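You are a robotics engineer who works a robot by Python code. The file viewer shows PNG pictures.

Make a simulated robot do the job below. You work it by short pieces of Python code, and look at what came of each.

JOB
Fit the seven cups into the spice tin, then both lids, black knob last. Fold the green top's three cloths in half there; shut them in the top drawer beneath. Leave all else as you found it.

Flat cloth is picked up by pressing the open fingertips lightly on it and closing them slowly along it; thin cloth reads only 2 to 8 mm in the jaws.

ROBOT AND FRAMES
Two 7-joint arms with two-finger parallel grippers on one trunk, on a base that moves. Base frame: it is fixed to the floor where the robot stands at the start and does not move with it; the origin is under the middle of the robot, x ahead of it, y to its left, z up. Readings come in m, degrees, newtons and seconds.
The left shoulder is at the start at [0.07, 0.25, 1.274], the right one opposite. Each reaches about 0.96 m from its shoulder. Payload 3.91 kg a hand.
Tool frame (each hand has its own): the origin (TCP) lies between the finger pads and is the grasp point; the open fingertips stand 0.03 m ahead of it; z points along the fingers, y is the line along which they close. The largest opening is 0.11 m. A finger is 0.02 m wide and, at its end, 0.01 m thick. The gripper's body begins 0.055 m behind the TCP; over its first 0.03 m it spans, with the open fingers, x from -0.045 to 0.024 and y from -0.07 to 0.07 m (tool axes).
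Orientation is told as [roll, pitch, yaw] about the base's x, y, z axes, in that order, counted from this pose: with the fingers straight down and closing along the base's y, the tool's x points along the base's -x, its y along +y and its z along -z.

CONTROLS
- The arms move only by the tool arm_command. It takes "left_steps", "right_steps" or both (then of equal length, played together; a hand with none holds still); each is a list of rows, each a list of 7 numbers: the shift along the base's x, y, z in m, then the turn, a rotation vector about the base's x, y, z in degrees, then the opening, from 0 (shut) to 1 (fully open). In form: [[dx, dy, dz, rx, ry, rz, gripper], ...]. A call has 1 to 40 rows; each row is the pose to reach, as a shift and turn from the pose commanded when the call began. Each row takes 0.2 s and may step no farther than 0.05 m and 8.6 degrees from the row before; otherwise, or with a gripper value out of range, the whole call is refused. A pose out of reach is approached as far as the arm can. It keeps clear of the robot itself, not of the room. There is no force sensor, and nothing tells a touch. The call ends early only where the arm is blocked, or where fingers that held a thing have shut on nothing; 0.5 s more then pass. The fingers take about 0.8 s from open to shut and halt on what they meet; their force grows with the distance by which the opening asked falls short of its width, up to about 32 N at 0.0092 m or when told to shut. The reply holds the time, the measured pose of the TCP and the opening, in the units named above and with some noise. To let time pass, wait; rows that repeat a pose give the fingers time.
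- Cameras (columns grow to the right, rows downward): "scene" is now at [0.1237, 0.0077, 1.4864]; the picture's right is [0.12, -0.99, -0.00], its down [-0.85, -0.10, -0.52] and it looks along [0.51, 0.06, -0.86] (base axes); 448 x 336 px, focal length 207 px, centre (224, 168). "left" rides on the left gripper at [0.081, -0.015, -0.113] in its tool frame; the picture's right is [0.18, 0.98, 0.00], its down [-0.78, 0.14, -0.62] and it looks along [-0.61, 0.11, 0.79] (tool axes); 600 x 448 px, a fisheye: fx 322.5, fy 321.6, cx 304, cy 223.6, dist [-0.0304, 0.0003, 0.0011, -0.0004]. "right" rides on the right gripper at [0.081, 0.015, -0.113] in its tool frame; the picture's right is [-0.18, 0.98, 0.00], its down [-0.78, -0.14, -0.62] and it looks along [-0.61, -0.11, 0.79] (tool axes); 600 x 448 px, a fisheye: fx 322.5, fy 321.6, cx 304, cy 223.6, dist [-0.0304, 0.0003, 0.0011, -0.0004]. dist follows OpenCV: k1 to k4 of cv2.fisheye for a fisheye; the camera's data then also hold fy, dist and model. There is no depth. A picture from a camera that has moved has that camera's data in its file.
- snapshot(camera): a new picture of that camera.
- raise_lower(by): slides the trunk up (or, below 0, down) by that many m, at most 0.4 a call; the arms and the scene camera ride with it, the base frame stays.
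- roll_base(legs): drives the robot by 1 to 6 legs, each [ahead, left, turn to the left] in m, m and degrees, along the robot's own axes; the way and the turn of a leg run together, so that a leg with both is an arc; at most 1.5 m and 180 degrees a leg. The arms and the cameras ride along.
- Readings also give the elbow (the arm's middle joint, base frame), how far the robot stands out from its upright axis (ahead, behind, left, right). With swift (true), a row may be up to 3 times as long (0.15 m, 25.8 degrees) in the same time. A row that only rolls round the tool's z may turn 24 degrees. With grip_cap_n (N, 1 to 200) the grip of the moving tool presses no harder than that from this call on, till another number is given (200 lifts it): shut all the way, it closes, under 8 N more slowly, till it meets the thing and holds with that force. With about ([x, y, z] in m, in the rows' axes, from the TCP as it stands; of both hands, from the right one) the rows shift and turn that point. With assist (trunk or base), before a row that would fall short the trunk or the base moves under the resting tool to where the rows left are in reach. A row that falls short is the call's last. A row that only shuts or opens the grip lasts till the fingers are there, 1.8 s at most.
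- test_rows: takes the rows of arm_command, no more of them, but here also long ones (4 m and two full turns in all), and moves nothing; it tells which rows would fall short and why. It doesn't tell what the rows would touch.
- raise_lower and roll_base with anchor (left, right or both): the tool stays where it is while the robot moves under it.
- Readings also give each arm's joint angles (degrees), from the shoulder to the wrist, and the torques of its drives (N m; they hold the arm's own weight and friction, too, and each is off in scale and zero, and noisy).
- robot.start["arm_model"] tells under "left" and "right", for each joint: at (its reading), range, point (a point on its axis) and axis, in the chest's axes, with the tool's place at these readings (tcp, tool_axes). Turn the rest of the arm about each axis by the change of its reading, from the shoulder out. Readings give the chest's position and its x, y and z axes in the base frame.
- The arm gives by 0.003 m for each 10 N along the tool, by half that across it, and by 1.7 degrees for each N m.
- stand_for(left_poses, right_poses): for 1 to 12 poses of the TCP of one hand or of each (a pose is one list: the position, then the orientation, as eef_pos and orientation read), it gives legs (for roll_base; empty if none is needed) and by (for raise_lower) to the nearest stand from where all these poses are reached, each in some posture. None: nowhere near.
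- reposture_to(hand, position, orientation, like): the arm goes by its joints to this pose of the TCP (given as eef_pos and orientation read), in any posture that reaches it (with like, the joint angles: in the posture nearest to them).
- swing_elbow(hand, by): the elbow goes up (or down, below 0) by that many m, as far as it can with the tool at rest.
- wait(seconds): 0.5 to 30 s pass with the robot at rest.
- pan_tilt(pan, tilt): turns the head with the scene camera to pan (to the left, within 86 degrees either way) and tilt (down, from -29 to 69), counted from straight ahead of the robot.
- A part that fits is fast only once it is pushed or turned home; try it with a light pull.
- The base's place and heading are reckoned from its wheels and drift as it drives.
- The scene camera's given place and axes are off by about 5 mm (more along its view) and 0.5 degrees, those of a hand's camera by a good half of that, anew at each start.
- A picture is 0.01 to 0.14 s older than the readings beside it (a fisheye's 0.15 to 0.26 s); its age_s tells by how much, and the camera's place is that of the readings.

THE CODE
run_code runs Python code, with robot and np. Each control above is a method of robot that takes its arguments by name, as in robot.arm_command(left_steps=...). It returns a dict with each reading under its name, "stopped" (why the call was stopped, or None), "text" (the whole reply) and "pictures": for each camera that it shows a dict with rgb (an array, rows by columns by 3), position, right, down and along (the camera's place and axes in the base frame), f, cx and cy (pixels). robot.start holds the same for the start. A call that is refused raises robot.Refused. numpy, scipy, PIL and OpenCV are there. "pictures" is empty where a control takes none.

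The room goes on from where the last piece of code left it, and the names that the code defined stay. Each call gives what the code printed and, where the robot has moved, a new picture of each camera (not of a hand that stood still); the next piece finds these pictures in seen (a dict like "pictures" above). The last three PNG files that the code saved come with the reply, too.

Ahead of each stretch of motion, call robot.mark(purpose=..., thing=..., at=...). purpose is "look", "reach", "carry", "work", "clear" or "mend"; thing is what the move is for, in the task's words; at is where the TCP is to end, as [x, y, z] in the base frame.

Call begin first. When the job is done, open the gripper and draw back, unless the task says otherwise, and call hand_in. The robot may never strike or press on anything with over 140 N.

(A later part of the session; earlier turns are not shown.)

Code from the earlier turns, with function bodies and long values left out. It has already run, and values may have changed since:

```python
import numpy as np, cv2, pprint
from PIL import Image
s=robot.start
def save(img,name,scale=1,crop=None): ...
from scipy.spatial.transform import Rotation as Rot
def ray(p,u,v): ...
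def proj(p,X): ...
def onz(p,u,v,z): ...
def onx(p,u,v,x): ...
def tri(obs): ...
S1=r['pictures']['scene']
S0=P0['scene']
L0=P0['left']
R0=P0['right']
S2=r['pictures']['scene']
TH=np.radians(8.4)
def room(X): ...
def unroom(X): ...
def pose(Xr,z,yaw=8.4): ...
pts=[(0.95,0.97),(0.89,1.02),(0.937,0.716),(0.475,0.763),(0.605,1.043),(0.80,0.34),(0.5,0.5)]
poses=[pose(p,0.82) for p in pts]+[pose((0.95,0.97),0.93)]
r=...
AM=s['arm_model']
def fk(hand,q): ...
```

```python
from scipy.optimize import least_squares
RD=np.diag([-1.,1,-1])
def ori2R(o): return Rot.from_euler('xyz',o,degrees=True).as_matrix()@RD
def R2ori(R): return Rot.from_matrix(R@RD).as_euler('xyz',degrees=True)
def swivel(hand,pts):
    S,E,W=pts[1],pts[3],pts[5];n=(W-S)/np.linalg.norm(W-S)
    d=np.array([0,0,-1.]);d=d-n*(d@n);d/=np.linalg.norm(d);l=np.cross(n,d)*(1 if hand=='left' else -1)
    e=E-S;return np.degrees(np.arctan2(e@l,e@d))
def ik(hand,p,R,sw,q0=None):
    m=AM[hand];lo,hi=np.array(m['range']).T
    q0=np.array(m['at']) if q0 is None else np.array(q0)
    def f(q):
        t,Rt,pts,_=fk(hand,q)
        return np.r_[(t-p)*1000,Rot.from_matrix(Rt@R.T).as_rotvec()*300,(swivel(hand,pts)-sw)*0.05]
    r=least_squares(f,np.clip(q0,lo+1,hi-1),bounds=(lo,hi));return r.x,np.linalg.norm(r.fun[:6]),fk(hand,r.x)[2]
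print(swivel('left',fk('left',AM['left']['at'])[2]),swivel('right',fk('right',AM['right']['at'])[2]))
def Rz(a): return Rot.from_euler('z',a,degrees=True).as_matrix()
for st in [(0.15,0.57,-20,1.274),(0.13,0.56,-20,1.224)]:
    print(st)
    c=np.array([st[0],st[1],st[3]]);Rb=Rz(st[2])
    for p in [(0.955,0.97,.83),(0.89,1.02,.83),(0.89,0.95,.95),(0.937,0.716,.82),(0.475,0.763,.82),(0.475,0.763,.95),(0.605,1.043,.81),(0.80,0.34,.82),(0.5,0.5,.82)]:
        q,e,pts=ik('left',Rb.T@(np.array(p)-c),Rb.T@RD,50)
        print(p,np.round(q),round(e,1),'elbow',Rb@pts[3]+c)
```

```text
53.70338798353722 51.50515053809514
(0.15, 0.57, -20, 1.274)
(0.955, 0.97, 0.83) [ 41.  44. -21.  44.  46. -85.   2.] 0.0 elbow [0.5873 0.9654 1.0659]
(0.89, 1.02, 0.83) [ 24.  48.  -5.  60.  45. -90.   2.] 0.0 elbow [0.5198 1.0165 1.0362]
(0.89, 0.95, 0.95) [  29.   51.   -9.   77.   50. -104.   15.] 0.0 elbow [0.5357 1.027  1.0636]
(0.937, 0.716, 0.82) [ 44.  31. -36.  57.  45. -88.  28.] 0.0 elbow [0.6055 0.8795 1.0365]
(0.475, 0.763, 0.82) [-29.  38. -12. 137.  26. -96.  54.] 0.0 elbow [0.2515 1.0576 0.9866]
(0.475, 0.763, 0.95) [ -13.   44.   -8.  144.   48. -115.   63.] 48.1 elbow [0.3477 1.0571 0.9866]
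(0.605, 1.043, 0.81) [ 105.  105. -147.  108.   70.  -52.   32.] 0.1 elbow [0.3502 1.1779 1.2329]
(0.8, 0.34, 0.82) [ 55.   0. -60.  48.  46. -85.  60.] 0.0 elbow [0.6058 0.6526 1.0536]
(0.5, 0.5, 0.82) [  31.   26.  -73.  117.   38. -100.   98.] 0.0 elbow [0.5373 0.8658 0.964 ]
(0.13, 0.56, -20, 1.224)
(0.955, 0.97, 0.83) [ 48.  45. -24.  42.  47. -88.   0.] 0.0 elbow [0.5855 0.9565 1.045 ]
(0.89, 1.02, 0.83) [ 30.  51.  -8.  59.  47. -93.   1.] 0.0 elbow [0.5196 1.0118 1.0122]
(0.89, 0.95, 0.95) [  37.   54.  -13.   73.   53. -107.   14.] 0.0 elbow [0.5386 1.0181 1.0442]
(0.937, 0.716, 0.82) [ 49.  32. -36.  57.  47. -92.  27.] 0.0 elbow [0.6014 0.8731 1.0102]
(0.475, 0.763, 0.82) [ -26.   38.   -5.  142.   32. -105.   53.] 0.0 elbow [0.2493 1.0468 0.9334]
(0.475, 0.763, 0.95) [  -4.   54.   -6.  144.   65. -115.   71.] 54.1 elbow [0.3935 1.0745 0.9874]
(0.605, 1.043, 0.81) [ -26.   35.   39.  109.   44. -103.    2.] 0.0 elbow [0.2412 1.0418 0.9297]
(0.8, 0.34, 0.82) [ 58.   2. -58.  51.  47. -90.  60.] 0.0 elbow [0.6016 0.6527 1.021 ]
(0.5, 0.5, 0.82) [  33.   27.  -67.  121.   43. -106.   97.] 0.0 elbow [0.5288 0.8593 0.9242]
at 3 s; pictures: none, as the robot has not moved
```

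```python
from scipy.spatial.transform import Slerp
from scipy.ndimage import gaussian_filter1d
ST={}; CMD={}
def upd(r):
    for k,v in r.items():
        if k not in('pictures','text'): ST[k]=v
    return r
def sync(h,g=None):
    CMD[h]=dict(p=np.array(ST[h+'_eef_pos'],float),R=ori2R(ST[h+'_orientation']),g=(CMD[h]['g'] if g is None else g))
upd(s); sync('left',0.11); sync('right',0.11)
def W(p=None,R=None,g=None,v=0.22,r=0.03,w=38,hold=0): return dict(p=p,R=R,g=g,v=v,r=r,w=w,hold=hold)
def plan(h,wps,acc=0.5,start=None):
    """smooth timed path; v: speed on the way to that waypoint, r: corner rounding at it"""
    c=start or CMD[h];P=[c['p']];Rs=[c['R']];G=[c['g']]
    for w in wps:
        P.append(P[-1] if w['p'] is None else np.array(w['p'],float));Rs.append(Rs[-1] if w['R'] is None else w['R']);G.append(G[-1] if w['g'] is None else w['g'])
    P=np.array(P);n=len(wps);L=np.linalg.norm(np.diff(P,axis=0),axis=1)
    N=60;u=np.linspace(0,n,n*N+1);X=np.stack([np.interp(u,range(n+1),P[:,k]) for k in range(3)],1)
    for i in range(1,n):
        rr=min(wps[i-1]['r'],0.48*L[i-1],0.48*L[i])
        if rr>1e-4:
            ua=i-rr/L[i-1];ub=i+rr/L[i];A=P[i]+(P[i-1]-P[i])*rr/L[i-1];B=P[i]+(P[i+1]-P[i])*rr/L[i]
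            m=(u>ua)&(u<ub);t=np.where(u[m]<i,0.5*(u[m]-ua)/(i-ua),0.5+0.5*(u[m]-i)/(ub-i))[:,None]
            X[m]=(1-t)**2*A+2*t*(1-t)*P[i]+t*t*B
    sl=Slerp(range(n+1),Rot.from_matrix(Rs));RR=sl(u);Gg=np.interp(u,range(n+1),G)
    ds=np.linalg.norm(np.diff(X,axis=0),axis=1)+1e-7;da=np.degrees((RR[1:]*RR[:-1].inv()).magnitude())
    seg=np.minimum((u[:-1]+1e-9).astype(int),n-1);vv=np.array([wps[k]['v'] for k in seg]);ww=np.array([wps[k]['w'] for k in seg])
    dt=np.maximum(np.maximum(ds/vv,da/ww),np.abs(np.diff(Gg))/0.12);v=ds/dt
    v[0]=min(v[0],0.07);v[-1]=min(v[-1],0.04)
    for i in range(1,len(v)): v[i]=min(v[i],np.sqrt(v[i-1]**2+2*acc*ds[i]))
    for i in range(len(v)-2,-1,-1): v[i]=min(v[i],np.sqrt(v[i+1]**2+2*acc*ds[i]))
    T=np.r_[0,np.cumsum(ds/v)]
    return dict(T=T,X=X,u=u,sl=sl,G=Gg)
def sample(pl,nr):
    t=np.linspace(0,pl['T'][-1],nr+1)[1:];uu=np.clip(np.interp(t,pl['T'],pl['u']),0,pl['u'][-1])
    X=np.stack([np.interp(t,pl['T'],pl['X'][:,k]) for k in range(3)],1)
    return [(X[i],pl['sl'](uu[i]).as_matrix(),float(np.interp(t[i],pl['T'],pl['G']))) for i in range(nr)]
def torows(h,ss):
    c=CMD[h];return [[*map(float,p-c['p']),*map(float,np.degrees(Rot.from_matrix(R@c['R'].T).as_rotvec())),float(np.clip(g/0.11,0,1))] for p,R,g in ss]
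def brief(hs):
    for h in hs: print(h,'pos',ST[h+'_eef_pos'],'err',np.round((np.array(ST[h+'_eef_pos'])-CMD[h]['p'])*1000,1),'ori',ST[h+'_orientation'],'open',ST[h+'_opening'],'\n   q',ST[h+'_joint angles'],'elbow(room)',room(ST[h+'_elbow']),'tq',ST[h+'_joint torques'])
    print('t',ST['clock'],'chest',ST['chest position'],'stopped',ST['stopped'])
def send(SS,test=False,quiet=False,**kw):
    nr=len(next(iter(SS.values())))
    if test:
        idx=list(range(nr)) if nr<=40 else sorted(set(np.linspace(0,nr-1,40).round().astype(int)))
        r=robot.test_rows(**{h+'_steps':torows(h,[ss[i] for i in idx]) for h,ss in SS.items()});print('test',nr,'rows:',r['text']);return r
    for a in range(0,nr,40):
        r=upd(robot.arm_command(**{h+'_steps':torows(h,ss[a:a+40]) for h,ss in SS.items()},**kw))
        for h,ss in SS.items():
            p,R,g=ss[a:a+40][-1];CMD[h]=dict(p=np.array(p),R=R,g=g)
        if r['stopped']:
            print('STOPPED',r['text'])
            for h in SS: sync(h)
            break
    if not quiet: brief(SS.keys())
    return r
def go(left=None,right=None,test=False,hold=0,quiet=False,**kw):
    pls={h:plan(h,w) for h,w in(('left',left),('right',right)) if w}
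    nr=max(1,int(np.ceil(max(p['T'][-1] for p in pls.values())/0.2)))
    SS={h:sample(p,nr) for h,p in pls.items()}
    for h in SS: SS[h]+= [SS[h][-1]]*hold
    return send(SS,test,quiet,**kw)
def grip(h,g,hold=0,**kw):
    c=CMD[h];return send({h:[(c['p'],c['R'],g)]*(1+hold)},**kw)
def snap(c): return robot.snapshot(camera=c)['pictures'][c]
def Y(a): return ori2R([0,0,a])
robot.mark(purpose='reach',thing='cups (lift the hands over table height)',at=[0.47,0.17,0.97])
r=go(left=[W([0.47,0.17,0.97],Y(20),0.016)],right=[W([0.43,-0.34,0.95],Y(0))])
print(r['text'])
```

```text
left pos [0.469, 0.1706, 0.9705] err [-1.   0.6  0.5] ori [0.2, -0.1, 19.8] open 0.0164 
   q [49.8, 41.0, -60.9, 120.3, 64.1, -104.4, 88.0] elbow(room) [0.3854 0.4473 1.079 ] tq [17.14, 6.4, 7.62, 4.31, -0.2, 0.14, -0.3]
right pos [0.4292, -0.339, 0.9511] err [-0.8  1.   1.1] ori [0.1, 0.0, 0.2] open 0.11 
   q [18.0, 57.2, -26.6, 125.5, 61.2, -103.3, 44.5] elbow(room) [ 0.0695 -0.5976  1.0659] tq [11.46, 13.35, 7.16, 5.68, 0.06, -0.15, -0.15]
t 5.2 chest [0.0037, -0.0006, 1.2734] stopped None
clock: 5.2
left_eef_pos: [0.469, 0.1706, 0.9705]
left_orientation: [0.2, -0.1, 19.8]
left_opening: 0.0164
left_joint angles: [49.8, 41.0, -60.9, 120.3, 64.1, -104.4, 88.0]
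left_joint torques: [17.14, 6.4, 7.62, 4.31, -0.2, 0.14, -0.3]
left_elbow: [0.3159, 0.4988, 1.079]
right_eef_pos: [0.4292, -0.339, 0.9511]
right_orientation: [0.1, 0.0, 0.2]
right_opening: 0.11
right_joint angles: [18.0, 57.2, -26.6, 125.5, 61.2, -103.3, 44.5]
right_joint torques: [11.46, 13.35, 7.16, 5.68, 0.06, -0.15, -0.15]
right_elbow: [0.156, -0.581, 1.0659]
left joints allow a turn about the tool's z of: [270.0, -90.0]
right joints allow a turn about the tool's z of: [130.0, -220.0]
trunk travel left (down, up): [-0.709, 0.231]
robot x, y, heading: [0.0018, 0.0036, -0.1]
stands out: [0.52, 0.29, 0.58, 0.67]
chest position: [0.0037, -0.0006, 1.2734]
chest axes: [[1.0, 0.0001, -0.0029], [-0.0001, 1.0, 0.0005], [0.0029, -0.0005, 1.0]]
head pan, tilt: [85.0, 45.0]
at 5 s; pictures: scene, right, left
```

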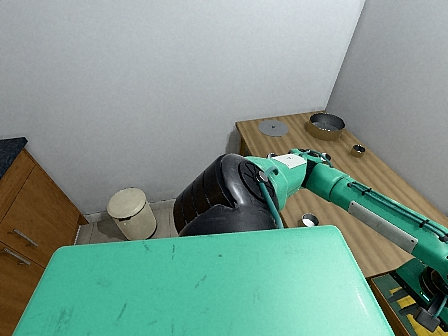

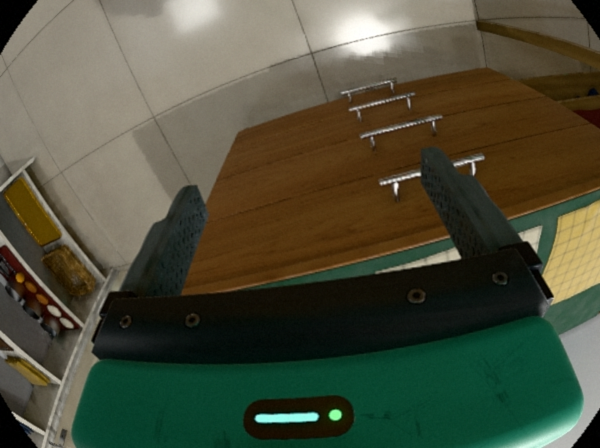

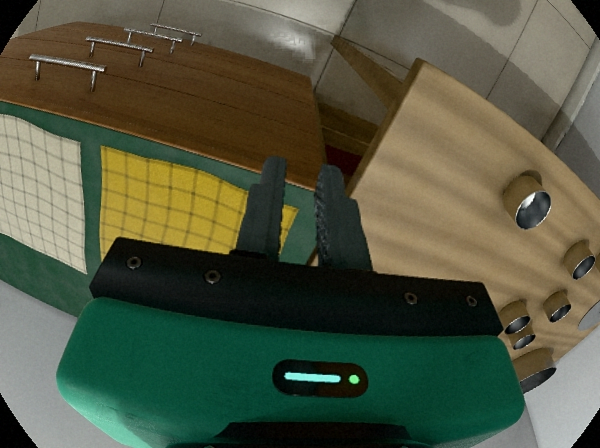

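```python
L1=seen['left'];R1=seen['right'];S3=seen['scene']
def leg(frm,to):
    d=np.array(to[:2])-np.array(frm[:2]);th=to[2]-frm[2]
    v=Rz(-(frm[2]+th/2))[:2,:2]@d/np.sinc(np.radians(th/2)/np.pi)
    return [float(v[0]),float(v[1]),float(th)]
a=ST['robot x, y, heading'];b=[*unroom([0.04,0.46]),-4.0];c=[*unroom([0.14,0.55]),-11.6]
legs=[leg(a,b),leg(b,c)];print(legs)
robot.mark(purpose='reach',thing='cups and spice tin (roll to the table)',at=[0.55,0.64,0.97])
r=upd(robot.roll_base(legs=legs));print(r['text'])
sync('left');sync('right')
r=upd(robot.pan_tilt(pan=32,tilt=52))
S4=snap('scene');L2=snap('left')
save(S4['rgb'],'a.png',3);save(L2['rgb'],'b.png',2.2)
```

```text
[[-0.04577597025739822, 0.4560512867675796, -3.9], [0.07097218818679459, 0.11440939884057771, -7.6]]
clock: 9.4
left_eef_pos: [0.5483, 0.6304, 0.9711]
left_orientation: [0.2, -0.1, 8.4]
left_opening: 0.0164
left_joint angles: [49.8, 41.0, -60.9, 120.3, 64.1, -104.4, 88.1]
left_joint torques: [17.83, 6.48, 7.25, 3.93, -0.24, 0.21, -0.16]
left_elbow: [0.4631, 0.9831, 1.079]
right_eef_pos: [0.4092, 0.1381, 0.9512]
right_orientation: [0.1, 0.0, -11.1]
right_opening: 0.11
right_joint angles: [18.0, 57.2, -26.6, 125.4, 61.2, -103.3, 44.5]
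right_joint torques: [10.51, 13.07, 7.15, 5.76, 0.03, 0.07, -0.19]
right_elbow: [0.0942, -0.0459, 1.0659]
trunk travel left (down, up): [-0.709, 0.231]
robot x, y, heading: [0.0546, 0.5528, -11.4]
stands out: [0.52, 0.29, 0.58, 0.67]
chest position: [0.0584, 0.5534, 1.2734]
chest axes: [[0.9806, -0.196, -0.0028], [0.196, 0.9806, 0.0007], [0.0026, -0.0012, 1.0]]
head pan, tilt: [85.0, 45.0]
at 11 s; pictures: scene, right, left, a.png, b.png
```

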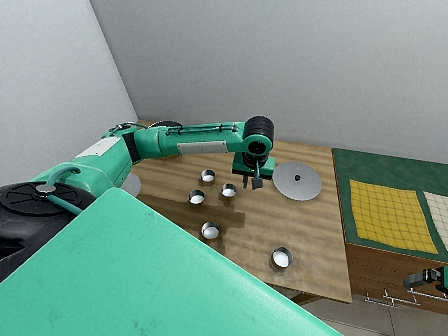

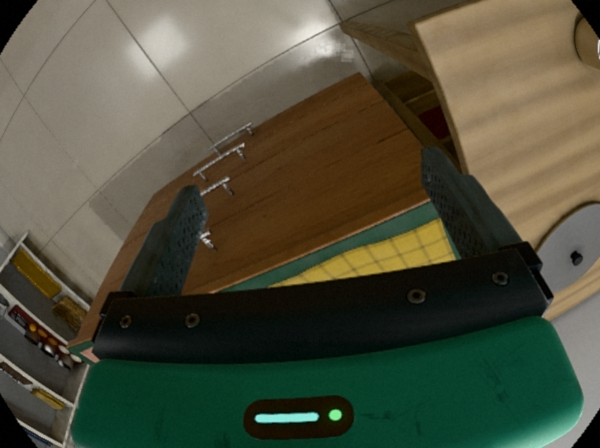

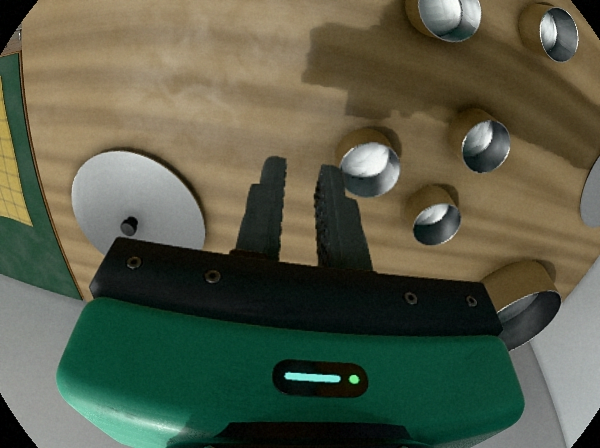

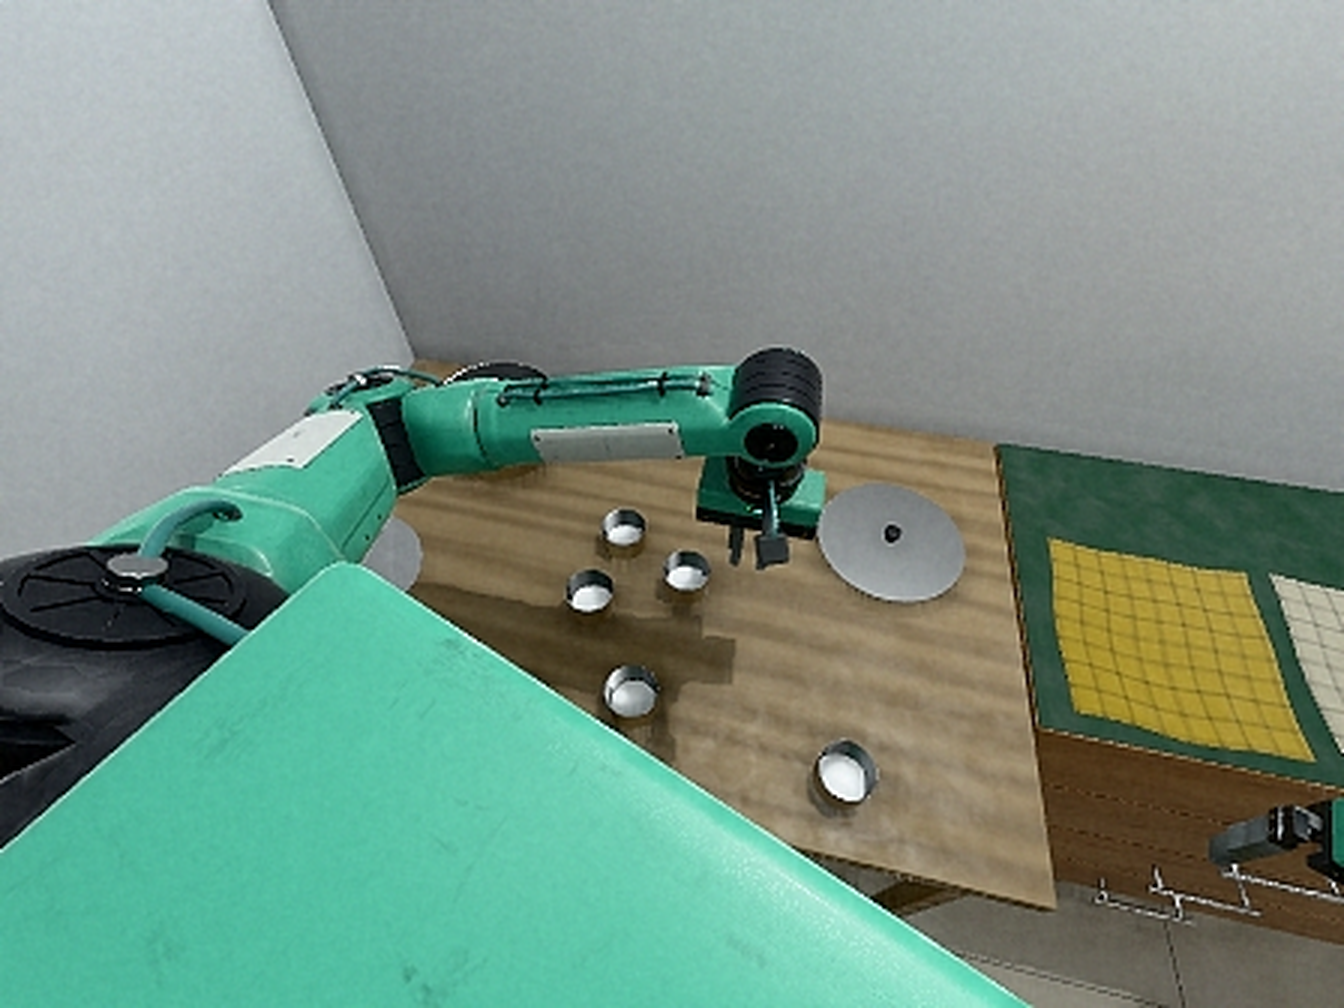

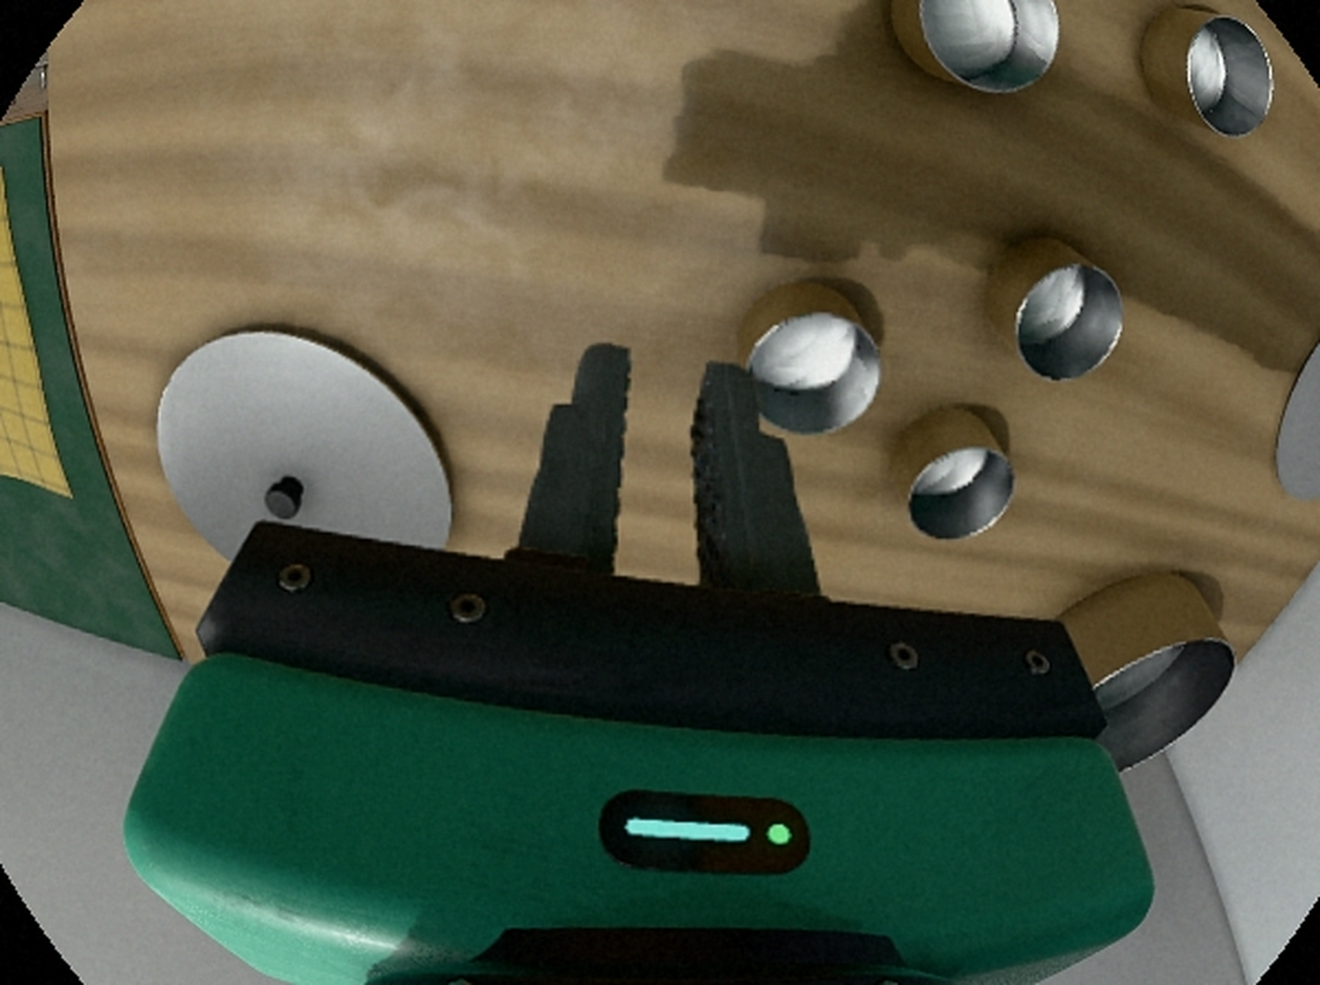

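```python
from scipy.ndimage import map_coordinates
def samp(img,uv): return map_coordinates(img,[uv[:,1]-0.5,uv[:,0]-0.5],order=1,mode='nearest')
def circ(c,r,n=90,a0=0,a1=360):
    a=np.radians(np.linspace(a0,a1,n,endpoint=False));return np.array(c)+r*np.stack([np.cos(a),np.sin(a),0*a],1)
def chroma(p):
    f=p['rgb'].astype(float);return (f[...,0]-f[...,2])/(f.sum(2)/3+25)
def rimpts(p,c,r,dr=0.008,n=72,a0=0,a1=360,img=None,sign=1,thr=0.12):
    img=chroma(p) if img is None else img;out=[];rr=np.linspace(r-dr,r+dr,65)
    for a in np.radians(np.linspace(a0,a1,n,endpoint=False)):
        X=np.array(c)+rr[:,None]*np.array([np.cos(a),np.sin(a),0]);uv=proj(p,X)
        if uv.min()<1 or uv[:,0].max()>img.shape[1]-1 or uv[:,1].max()>img.shape[0]-1: continue
        pr=samp(img,uv)*sign;pl=np.linalg.norm(uv[-1]-uv[0])/64
        g=gaussian_filter1d(pr,max(0.8/pl,1),order=1)/pl;k=np.argmax(g[3:-3])+3
        if g[k]>thr*0.3: out.append(uv[k])
    return np.array(out)
def fitcirc(obs,c,r,fixz=False,fixr=False):
    def un(x): return np.array([x[0],x[1],c[2] if fixz else x[2]]),(r if fixr else x[3])
    Ds=[(np.array(p['position']),np.array([ray(p,*q) for q in uv]),p['f']) for p,uv in obs]
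    def f(x):
        cc,r_=un(x);res=[]
        for o,D,ff in Ds:
            t=(cc[2]-o[2])/D[:,2];X=o+D*t[:,None];res.append((np.linalg.norm(X[:,:2]-cc[:2],axis=1)-r_)/t*ff)
        return np.concatenate(res)
    o=least_squares(f,[*c,r],loss='cauchy',f_scale=0.5,x_scale=0.001);cc,r_=un(o.x)
    return cc,r_,np.median(np.abs(o.fun))
def autocirc(ps,c,r,fixz=False,fixr=False,drs=(0.008,0.004,0.003),**kw):
    c=np.array(c,float)
    for dr in drs:
        obs=[(p,rimpts(p,c,r,dr,**kw)) for p in ps];c,r,e=fitcirc(obs,c,r,fixz,fixr)
    return c,r,e
def overlay(p,curves,name,scale=2.2,crop=None,flip=False):
    img=p['rgb'];crop=crop or (0,0,img.shape[1],img.shape[0])
    im=np.array(Image.fromarray(np.ascontiguousarray(img[crop[1]:crop[3],crop[0]:crop[2]])).resize((int((crop[2]-crop[0])*scale),int((crop[3]-crop[1])*scale)),Image.BICUBIC))
    cols=[(255,0,0),(0,255,255),(255,255,0),(255,0,255),(0,255,0),(0,80,255)]
    for i,X in enumerate(curves):
        uv=(proj(p,X)-crop[:2])*scale
        for q in uv: cv2.circle(im,(int(q[0]*16-8),int(q[1]*16-8)),20,cols[i%6],-1,cv2.LINE_AA,4)
    Image.fromarray(im).save(name)
cups={}
for n,(a,b) in dict(A=((686,571),(815,373)),B=((590,592),(1069,321)),C=((623,527),(961,492)),D=((631,691),(990,28))).items():
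    X,e=tri([(S4,a[0]/3,a[1]/3),(L2,b[0]/2.2,b[1]/2.2)]);print(n,X,e)
    c,r_,e=autocirc([S4,L2],X,0.028);print('  fit',c,r_,e,room(c));cups[n]=c
print('knob',tri([(S4,892/3,532/3),(L2,281/2.2,502/2.2)]))
overlay(L2,[circ(c,0.028,40) for c in cups.values()],'a.png',4,(300,0,600,260))
save(L2['rgb'],'b.png',7,(220,140,400,280))
```

```text
A [0.5806 0.706  0.8191] [array([-0.3, -1.1]), array([-1.3, -4.6])]
  fit [0.5876 0.7112 0.8157] 0.030562135788177375 0.21132219062003646 [0.6852 0.6177 0.8157]
B [0.512  0.8088 0.8156] [array([-0.3, -1.3]), array([-1.2, -4.8])]
  fit [0.5108 0.8101 0.8133] 0.029038404895728065 0.09689880013779134 [0.6237 0.7268 0.8133]
C [0.613  0.8055 0.8227] [array([ 0.1, -0.9]), array([ 0.4, -3.2])]
  fit [0.6154 0.8063 0.827 ] 0.028655051941273133 0.41350088556193165 [0.7265 0.7077 0.827 ]
D [0.4148 0.715  0.8043] [array([-1. , -1.1]), array([-4.1, -4. ])]
  fit [0.4125 0.7122 0.8068] 0.030148651927322346 0.07497035244805607 [0.5121 0.6443 0.8068]
knob (array([0.747 , 0.4675, 0.8046]), [array([-0.2, -1.2]), array([-0.8, -3.8])])
at 11 s; pictures: a.png, b.png
```

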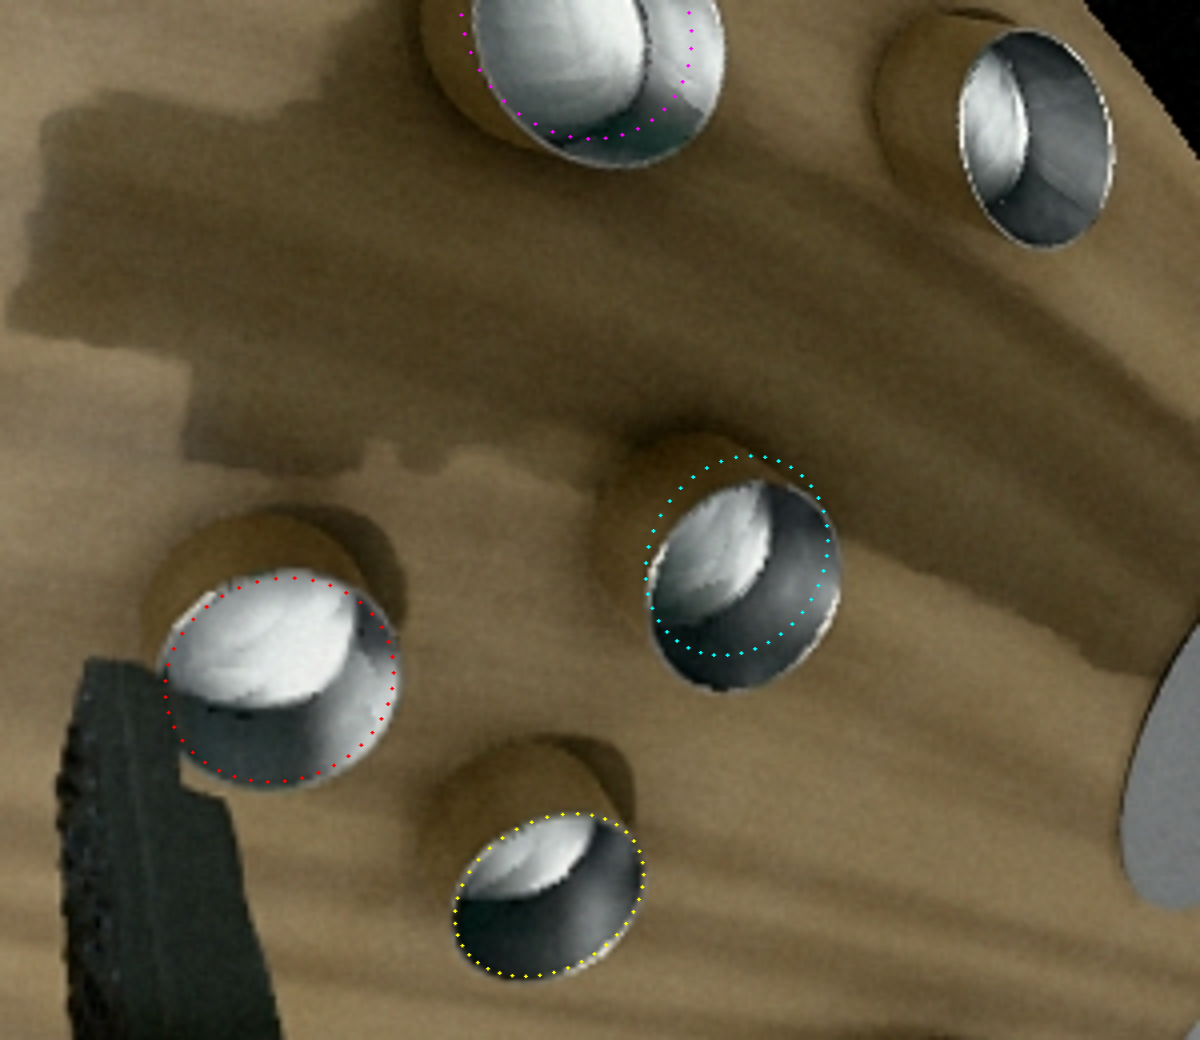

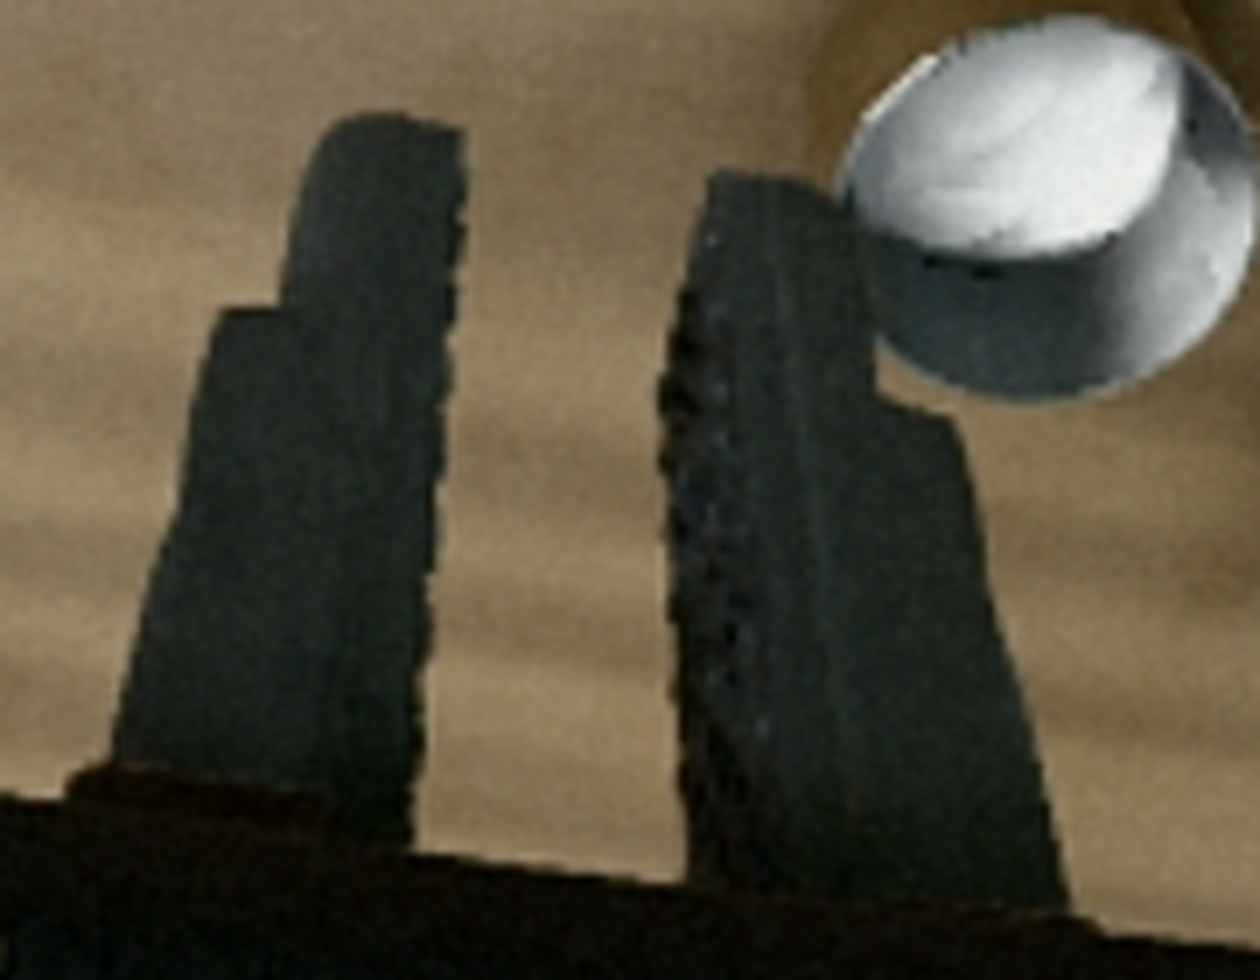

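```python
def toolcam(p,pos,R):
    q=dict(p);q['position']=R.T@(np.array(p['position'])-pos)
    for k in('right','down','along'): q[k]=R.T@np.array(p[k])
    return q
def nomcam(h,p):
    sg=-1 if h=='left' else 1
    az=np.radians(10.25);el=np.radians(37.9)
    q=dict(p);q['position']=np.array([0.081,sg*0.015,-0.113])
    return q
T2=toolcam(L2,np.array(ST['left_eef_pos']),ori2R(ST['left_orientation']))
T0=toolcam(L0,np.array(s['left_eef_pos']),ori2R(s['left_orientation']))
TR0=toolcam(R0,np.array(s['right_eef_pos']),ori2R(s['right_orientation']))
for T in(T0,T2,TR0): print([T[k] for k in('position','right','down','along')])
for T,o in((T2,0.0164),(T0,0.11),(TR0,0.11)):
    print(proj(T,[[0.01,-o/2,0.03],[0.01,o/2,0.03],[-0.01,-o/2,0.03],[-0.01,o/2,0.03]]))
for u,v in[(465,130),(712,175),(385,115),(315,150),(280,305),(218,313),(110,765),(415,840),(875,390),(952,420),(1070,910),(665,370),(690,880)]:
    print((u,v),np.round([220+u/7,140+v/7],1),onx(T2,220+u/7,140+v/7,0.01),onx(T2,220+u/7,140+v/7,-0.01))
def gam(img,g=0.5): return (255*(img/255.)**g).astype(np.uint8)
def fing(o): 
    out=[]
    for sg in(-1,1):
        out.append(np.array([[x,sg*o/2,z] for x in(-0.01,0.01) for z in np.arange(0.03,-0.03,-0.005)]+[[x,sg*(o/2+0.01),z] for x in(0.01,) for z in np.arange(0.03,0,-0.005)]))
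    return out
q=dict(T2);q['rgb']=gam(T2['rgb']);overlay(q,fing(0.0164),'a.png',7,(220,140,400,280))
q=dict(T0);q['rgb']=gam(T0['rgb']);overlay(q,fing(0.11),'b.png',3.5,(100,130,490,290))
```

```text
[array([ 0.0811, -0.014 , -0.112 ]), array([0.1772, 0.9841, 0.0002]), array([-0.7762,  0.1398, -0.6148]), array([-0.6051,  0.1088,  0.7887])]
[array([ 0.0809, -0.014 , -0.112 ]), array([0.1759, 0.9844, 0.0007]), array([-0.7765,  0.1392, -0.6147]), array([-0.6052,  0.1075,  0.7888])]
[array([ 0.0807,  0.0145, -0.1127]), array([-0.1789,  0.9839,  0.0009]), array([-0.7753, -0.1404, -0.6159]), array([-0.6058, -0.1109,  0.7879])]
[[290.3485 159.6468]
 [323.1311 164.8642]
 [284.4616 193.2828]
 [315.2775 197.867 ]]
[[197.5914 147.6261]
 [408.8848 181.1063]
 [197.3176 181.4796]
 [396.7529 211.1621]]
[[199.0765 179.7766]
 [409.7259 146.0641]
 [211.2121 209.7718]
 [410.1307 179.9019]]
(465, 130) [286.4 158.6] [ 0.01   -0.0102  0.0305] [-0.01   -0.0091  0.0707]
(712, 175) [321.7 165. ] [0.01   0.0075 0.0296] [-0.01    0.0135  0.0695]
(385, 115) [275.  156.4] [ 0.01   -0.0159  0.031 ] [-0.01   -0.0164  0.0714]
(315, 150) [265.  161.4] [ 0.01   -0.0202  0.0242] [-0.01   -0.0219  0.0626]
(280, 305) [260.  183.6] [ 0.01   -0.0201  0.0036] [-0.01   -0.0219  0.0361]
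(218, 313) [251.1 184.7] [ 0.01   -0.0236  0.0017] [-0.01   -0.0264  0.0337]
(110, 765) [235.7 249.3] [ 0.01   -0.0234 -0.0378] [-0.01   -0.026  -0.0169]
(415, 840) [279.3 260. ] [ 0.01   -0.0092 -0.0399] [-0.01   -0.0079 -0.0196]
(875, 390) [345.  195.7] [0.01   0.0166 0.0041] [-0.01    0.0252  0.0369]
(952, 420) [356. 200.] [0.01   0.0213 0.0021] [-0.01    0.0312  0.0343]
(1070, 910) [372.9 270. ] [ 0.01    0.0218 -0.0393] [-0.01    0.0319 -0.0189]
(665, 370) [315.  192.9] [0.01   0.0033 0.0026] [-0.01    0.0082  0.0349]
(690, 880) [318.6 265.7] [ 0.01    0.0033 -0.0402] [-0.01    0.0082 -0.02  ]
at 11 s; pictures: a.png, b.png
```

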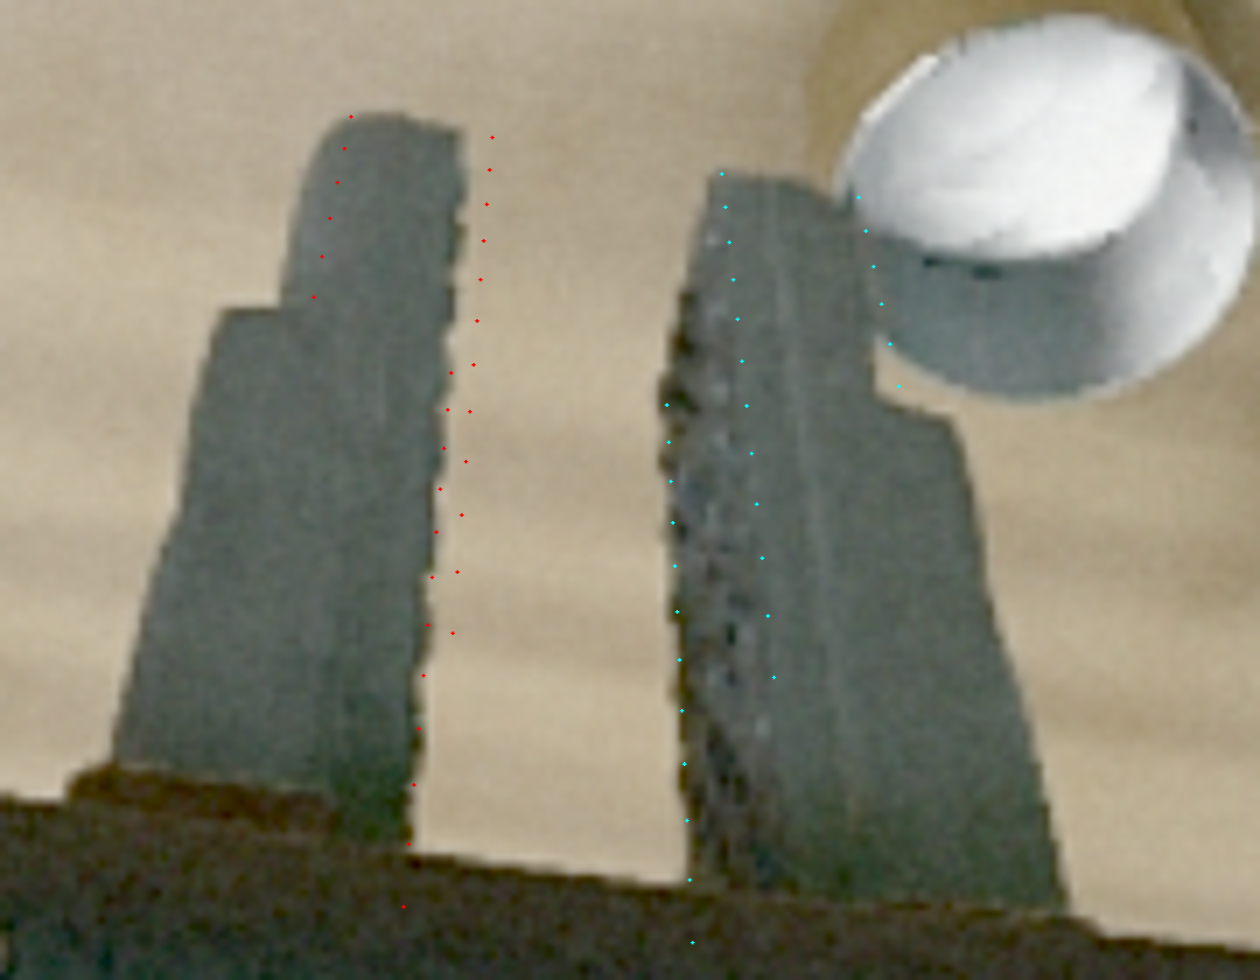

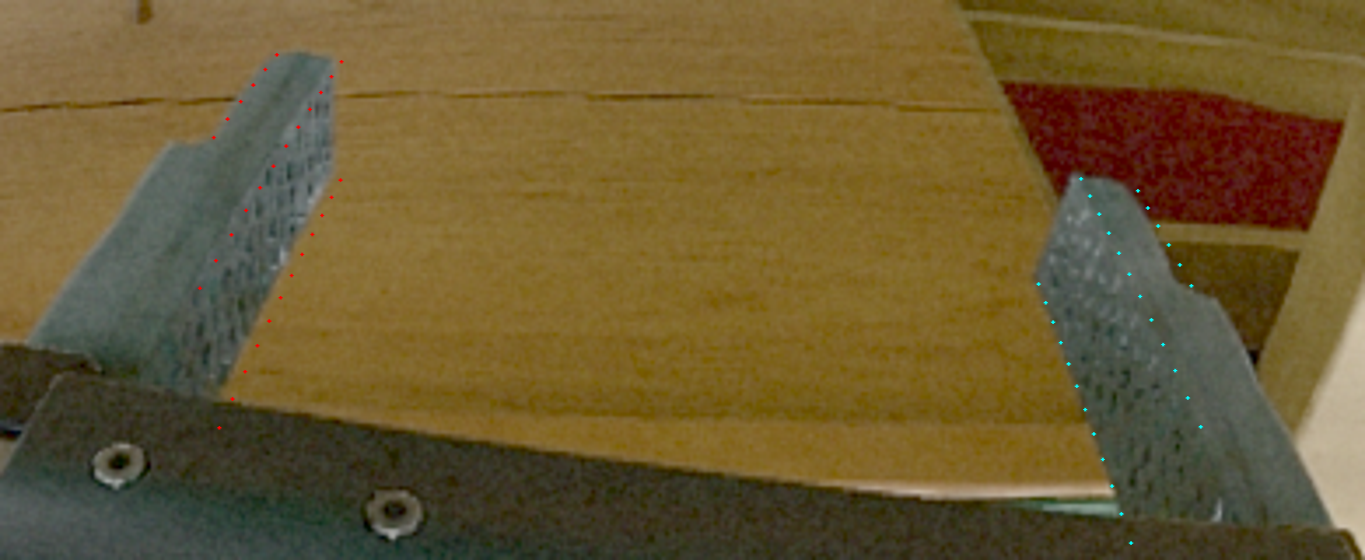

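```python
def camR(p): return np.array([p['right'],p['down'],p['along']]).T
CT={'left':Rot.from_matrix([camR(T0),camR(T2)]).mean().as_matrix(),'right':Rot.from_matrix(camR(TR0)).as_matrix()}
CP={'left':np.array([0.081,-0.0145,-0.1125]),'right':np.array([0.081,0.0147,-0.1127])}
COFF={'left':np.array([0,0.0013,0]),'right':np.zeros(3)}
def fixcam(p,h):
    q=dict(p);Rt=camR(p)@CT[h].T;q['Rt']=Rt;q['raw']=np.array(p.get('raw',p['position']));q['position']=q['raw']+Rt@COFF[h];q['tcp']=np.array(ST[h+'_eef_pos']);return q
def hs(h='left',n=3):
    ps=[snap(h) for _ in range(n)];p=dict(ps[-1])
    p['rgb']=np.mean([q['rgb'].astype(float) for q in ps],0).round().astype(np.uint8)
    p['position']=np.mean([q['position'] for q in ps],0)
    M=Rot.from_matrix([camR(q) for q in ps]).mean().as_matrix();p['right'],p['down'],p['along']=M.T
    print('cam spread',np.ptp([q['position'] for q in ps],axis=0)) if n>3 else None
    return fixcam(p,h)
L2=hs('left',4)
cA,rA,e=autocirc([L2],[0.5876,0.7112,0.8157],0.030,fixz=True);print(cA,rA,e)
YR=Y(8.4)
robot.mark(purpose='reach',thing='first cup',at=[cA[0],cA[1],0.875])
r=go(left=[W([cA[0],cA[1],0.875],YR,0.016)])
L3=hs();save(L3['rgb'],'a.png',2.2)
```

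```text
cam spread [0. 0. 0.]
[0.5875 0.7125 0.8157] 0.030584033515797034 0.2585702419915142
left pos [0.5875, 0.712, 0.8754] err [ 0.  -0.5  0.4] ori [0.2, -0.1, 8.4] open 0.0164 
   q [41.5, 50.2, -61.7, 111.6, 58.7, -89.9, 73.5] elbow(room) [0.5605 0.9695 1.0781] tq [16.22, 8.88, 7.74, 5.32, -0.11, 0.17, -0.22]
t 13.0 chest [0.0585, 0.5539, 1.2734] stopped None
at 13 s; pictures: scene, left, a.png
```

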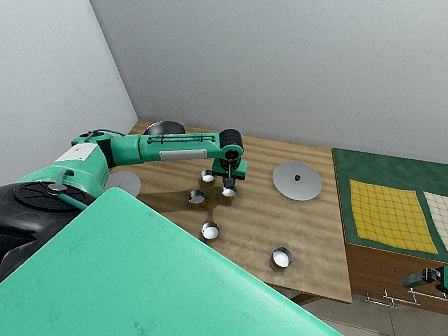

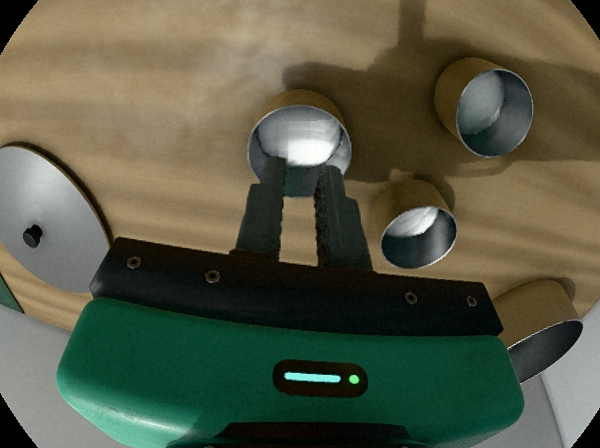

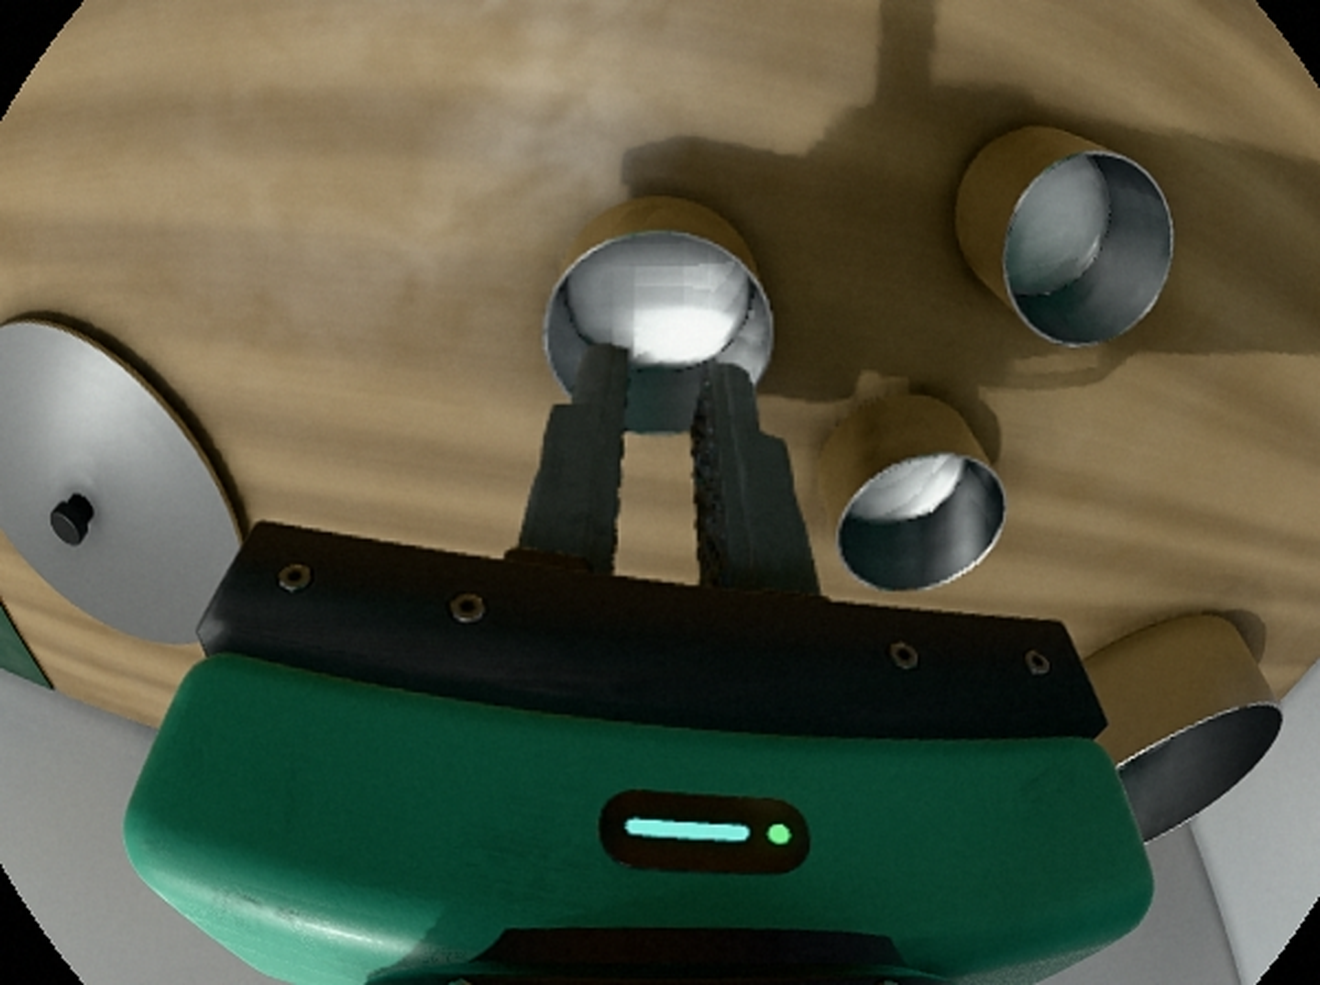

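```python
ZR=0.8157
for n,(u,v) in dict(A=(659,332),B=(1088,247),C=(921,521)).items():
    c,r_,e=autocirc([L3],onz(L3,u/2.2,v/2.2,ZR),0.030,fixz=True)
    c,r_,e=autocirc([L2,L3],c,r_,drs=(0.005,0.003,0.003));print(n,c,r_,e);cups[n]=c
print('knob',tri([(L3,69/2.2,523/2.2),(L2,281/2.2,502/2.2)]))
ZR=np.mean([cups[n][2] for n in'ABC'])
cv=[]
for n in'ABC':
    cv+=[circ(cups[n],0.030,40)]
for n in'ABC':
    cv+=[circ(cups[n]-[0,0,0.042],0.030,40)]
overlay(L3,cv,'a.png',4,(230,40,560,280))
overlay(L2,cv,'b.png',4,(300,80,560,280))
```

```text
A [0.5858 0.7106 0.8202] 0.030201319247756812 0.29089315232766044
B [0.5158 0.8148 0.8192] 0.03029319340909957 0.2975927102144057
C [0.6138 0.8064 0.8298] 0.028258544878036564 0.6065531391454544
knob (array([0.7515, 0.4703, 0.8059]), [array([0. , 0.1]), array([-0. , -0.1])])
at 13 s; pictures: a.png, b.png
```

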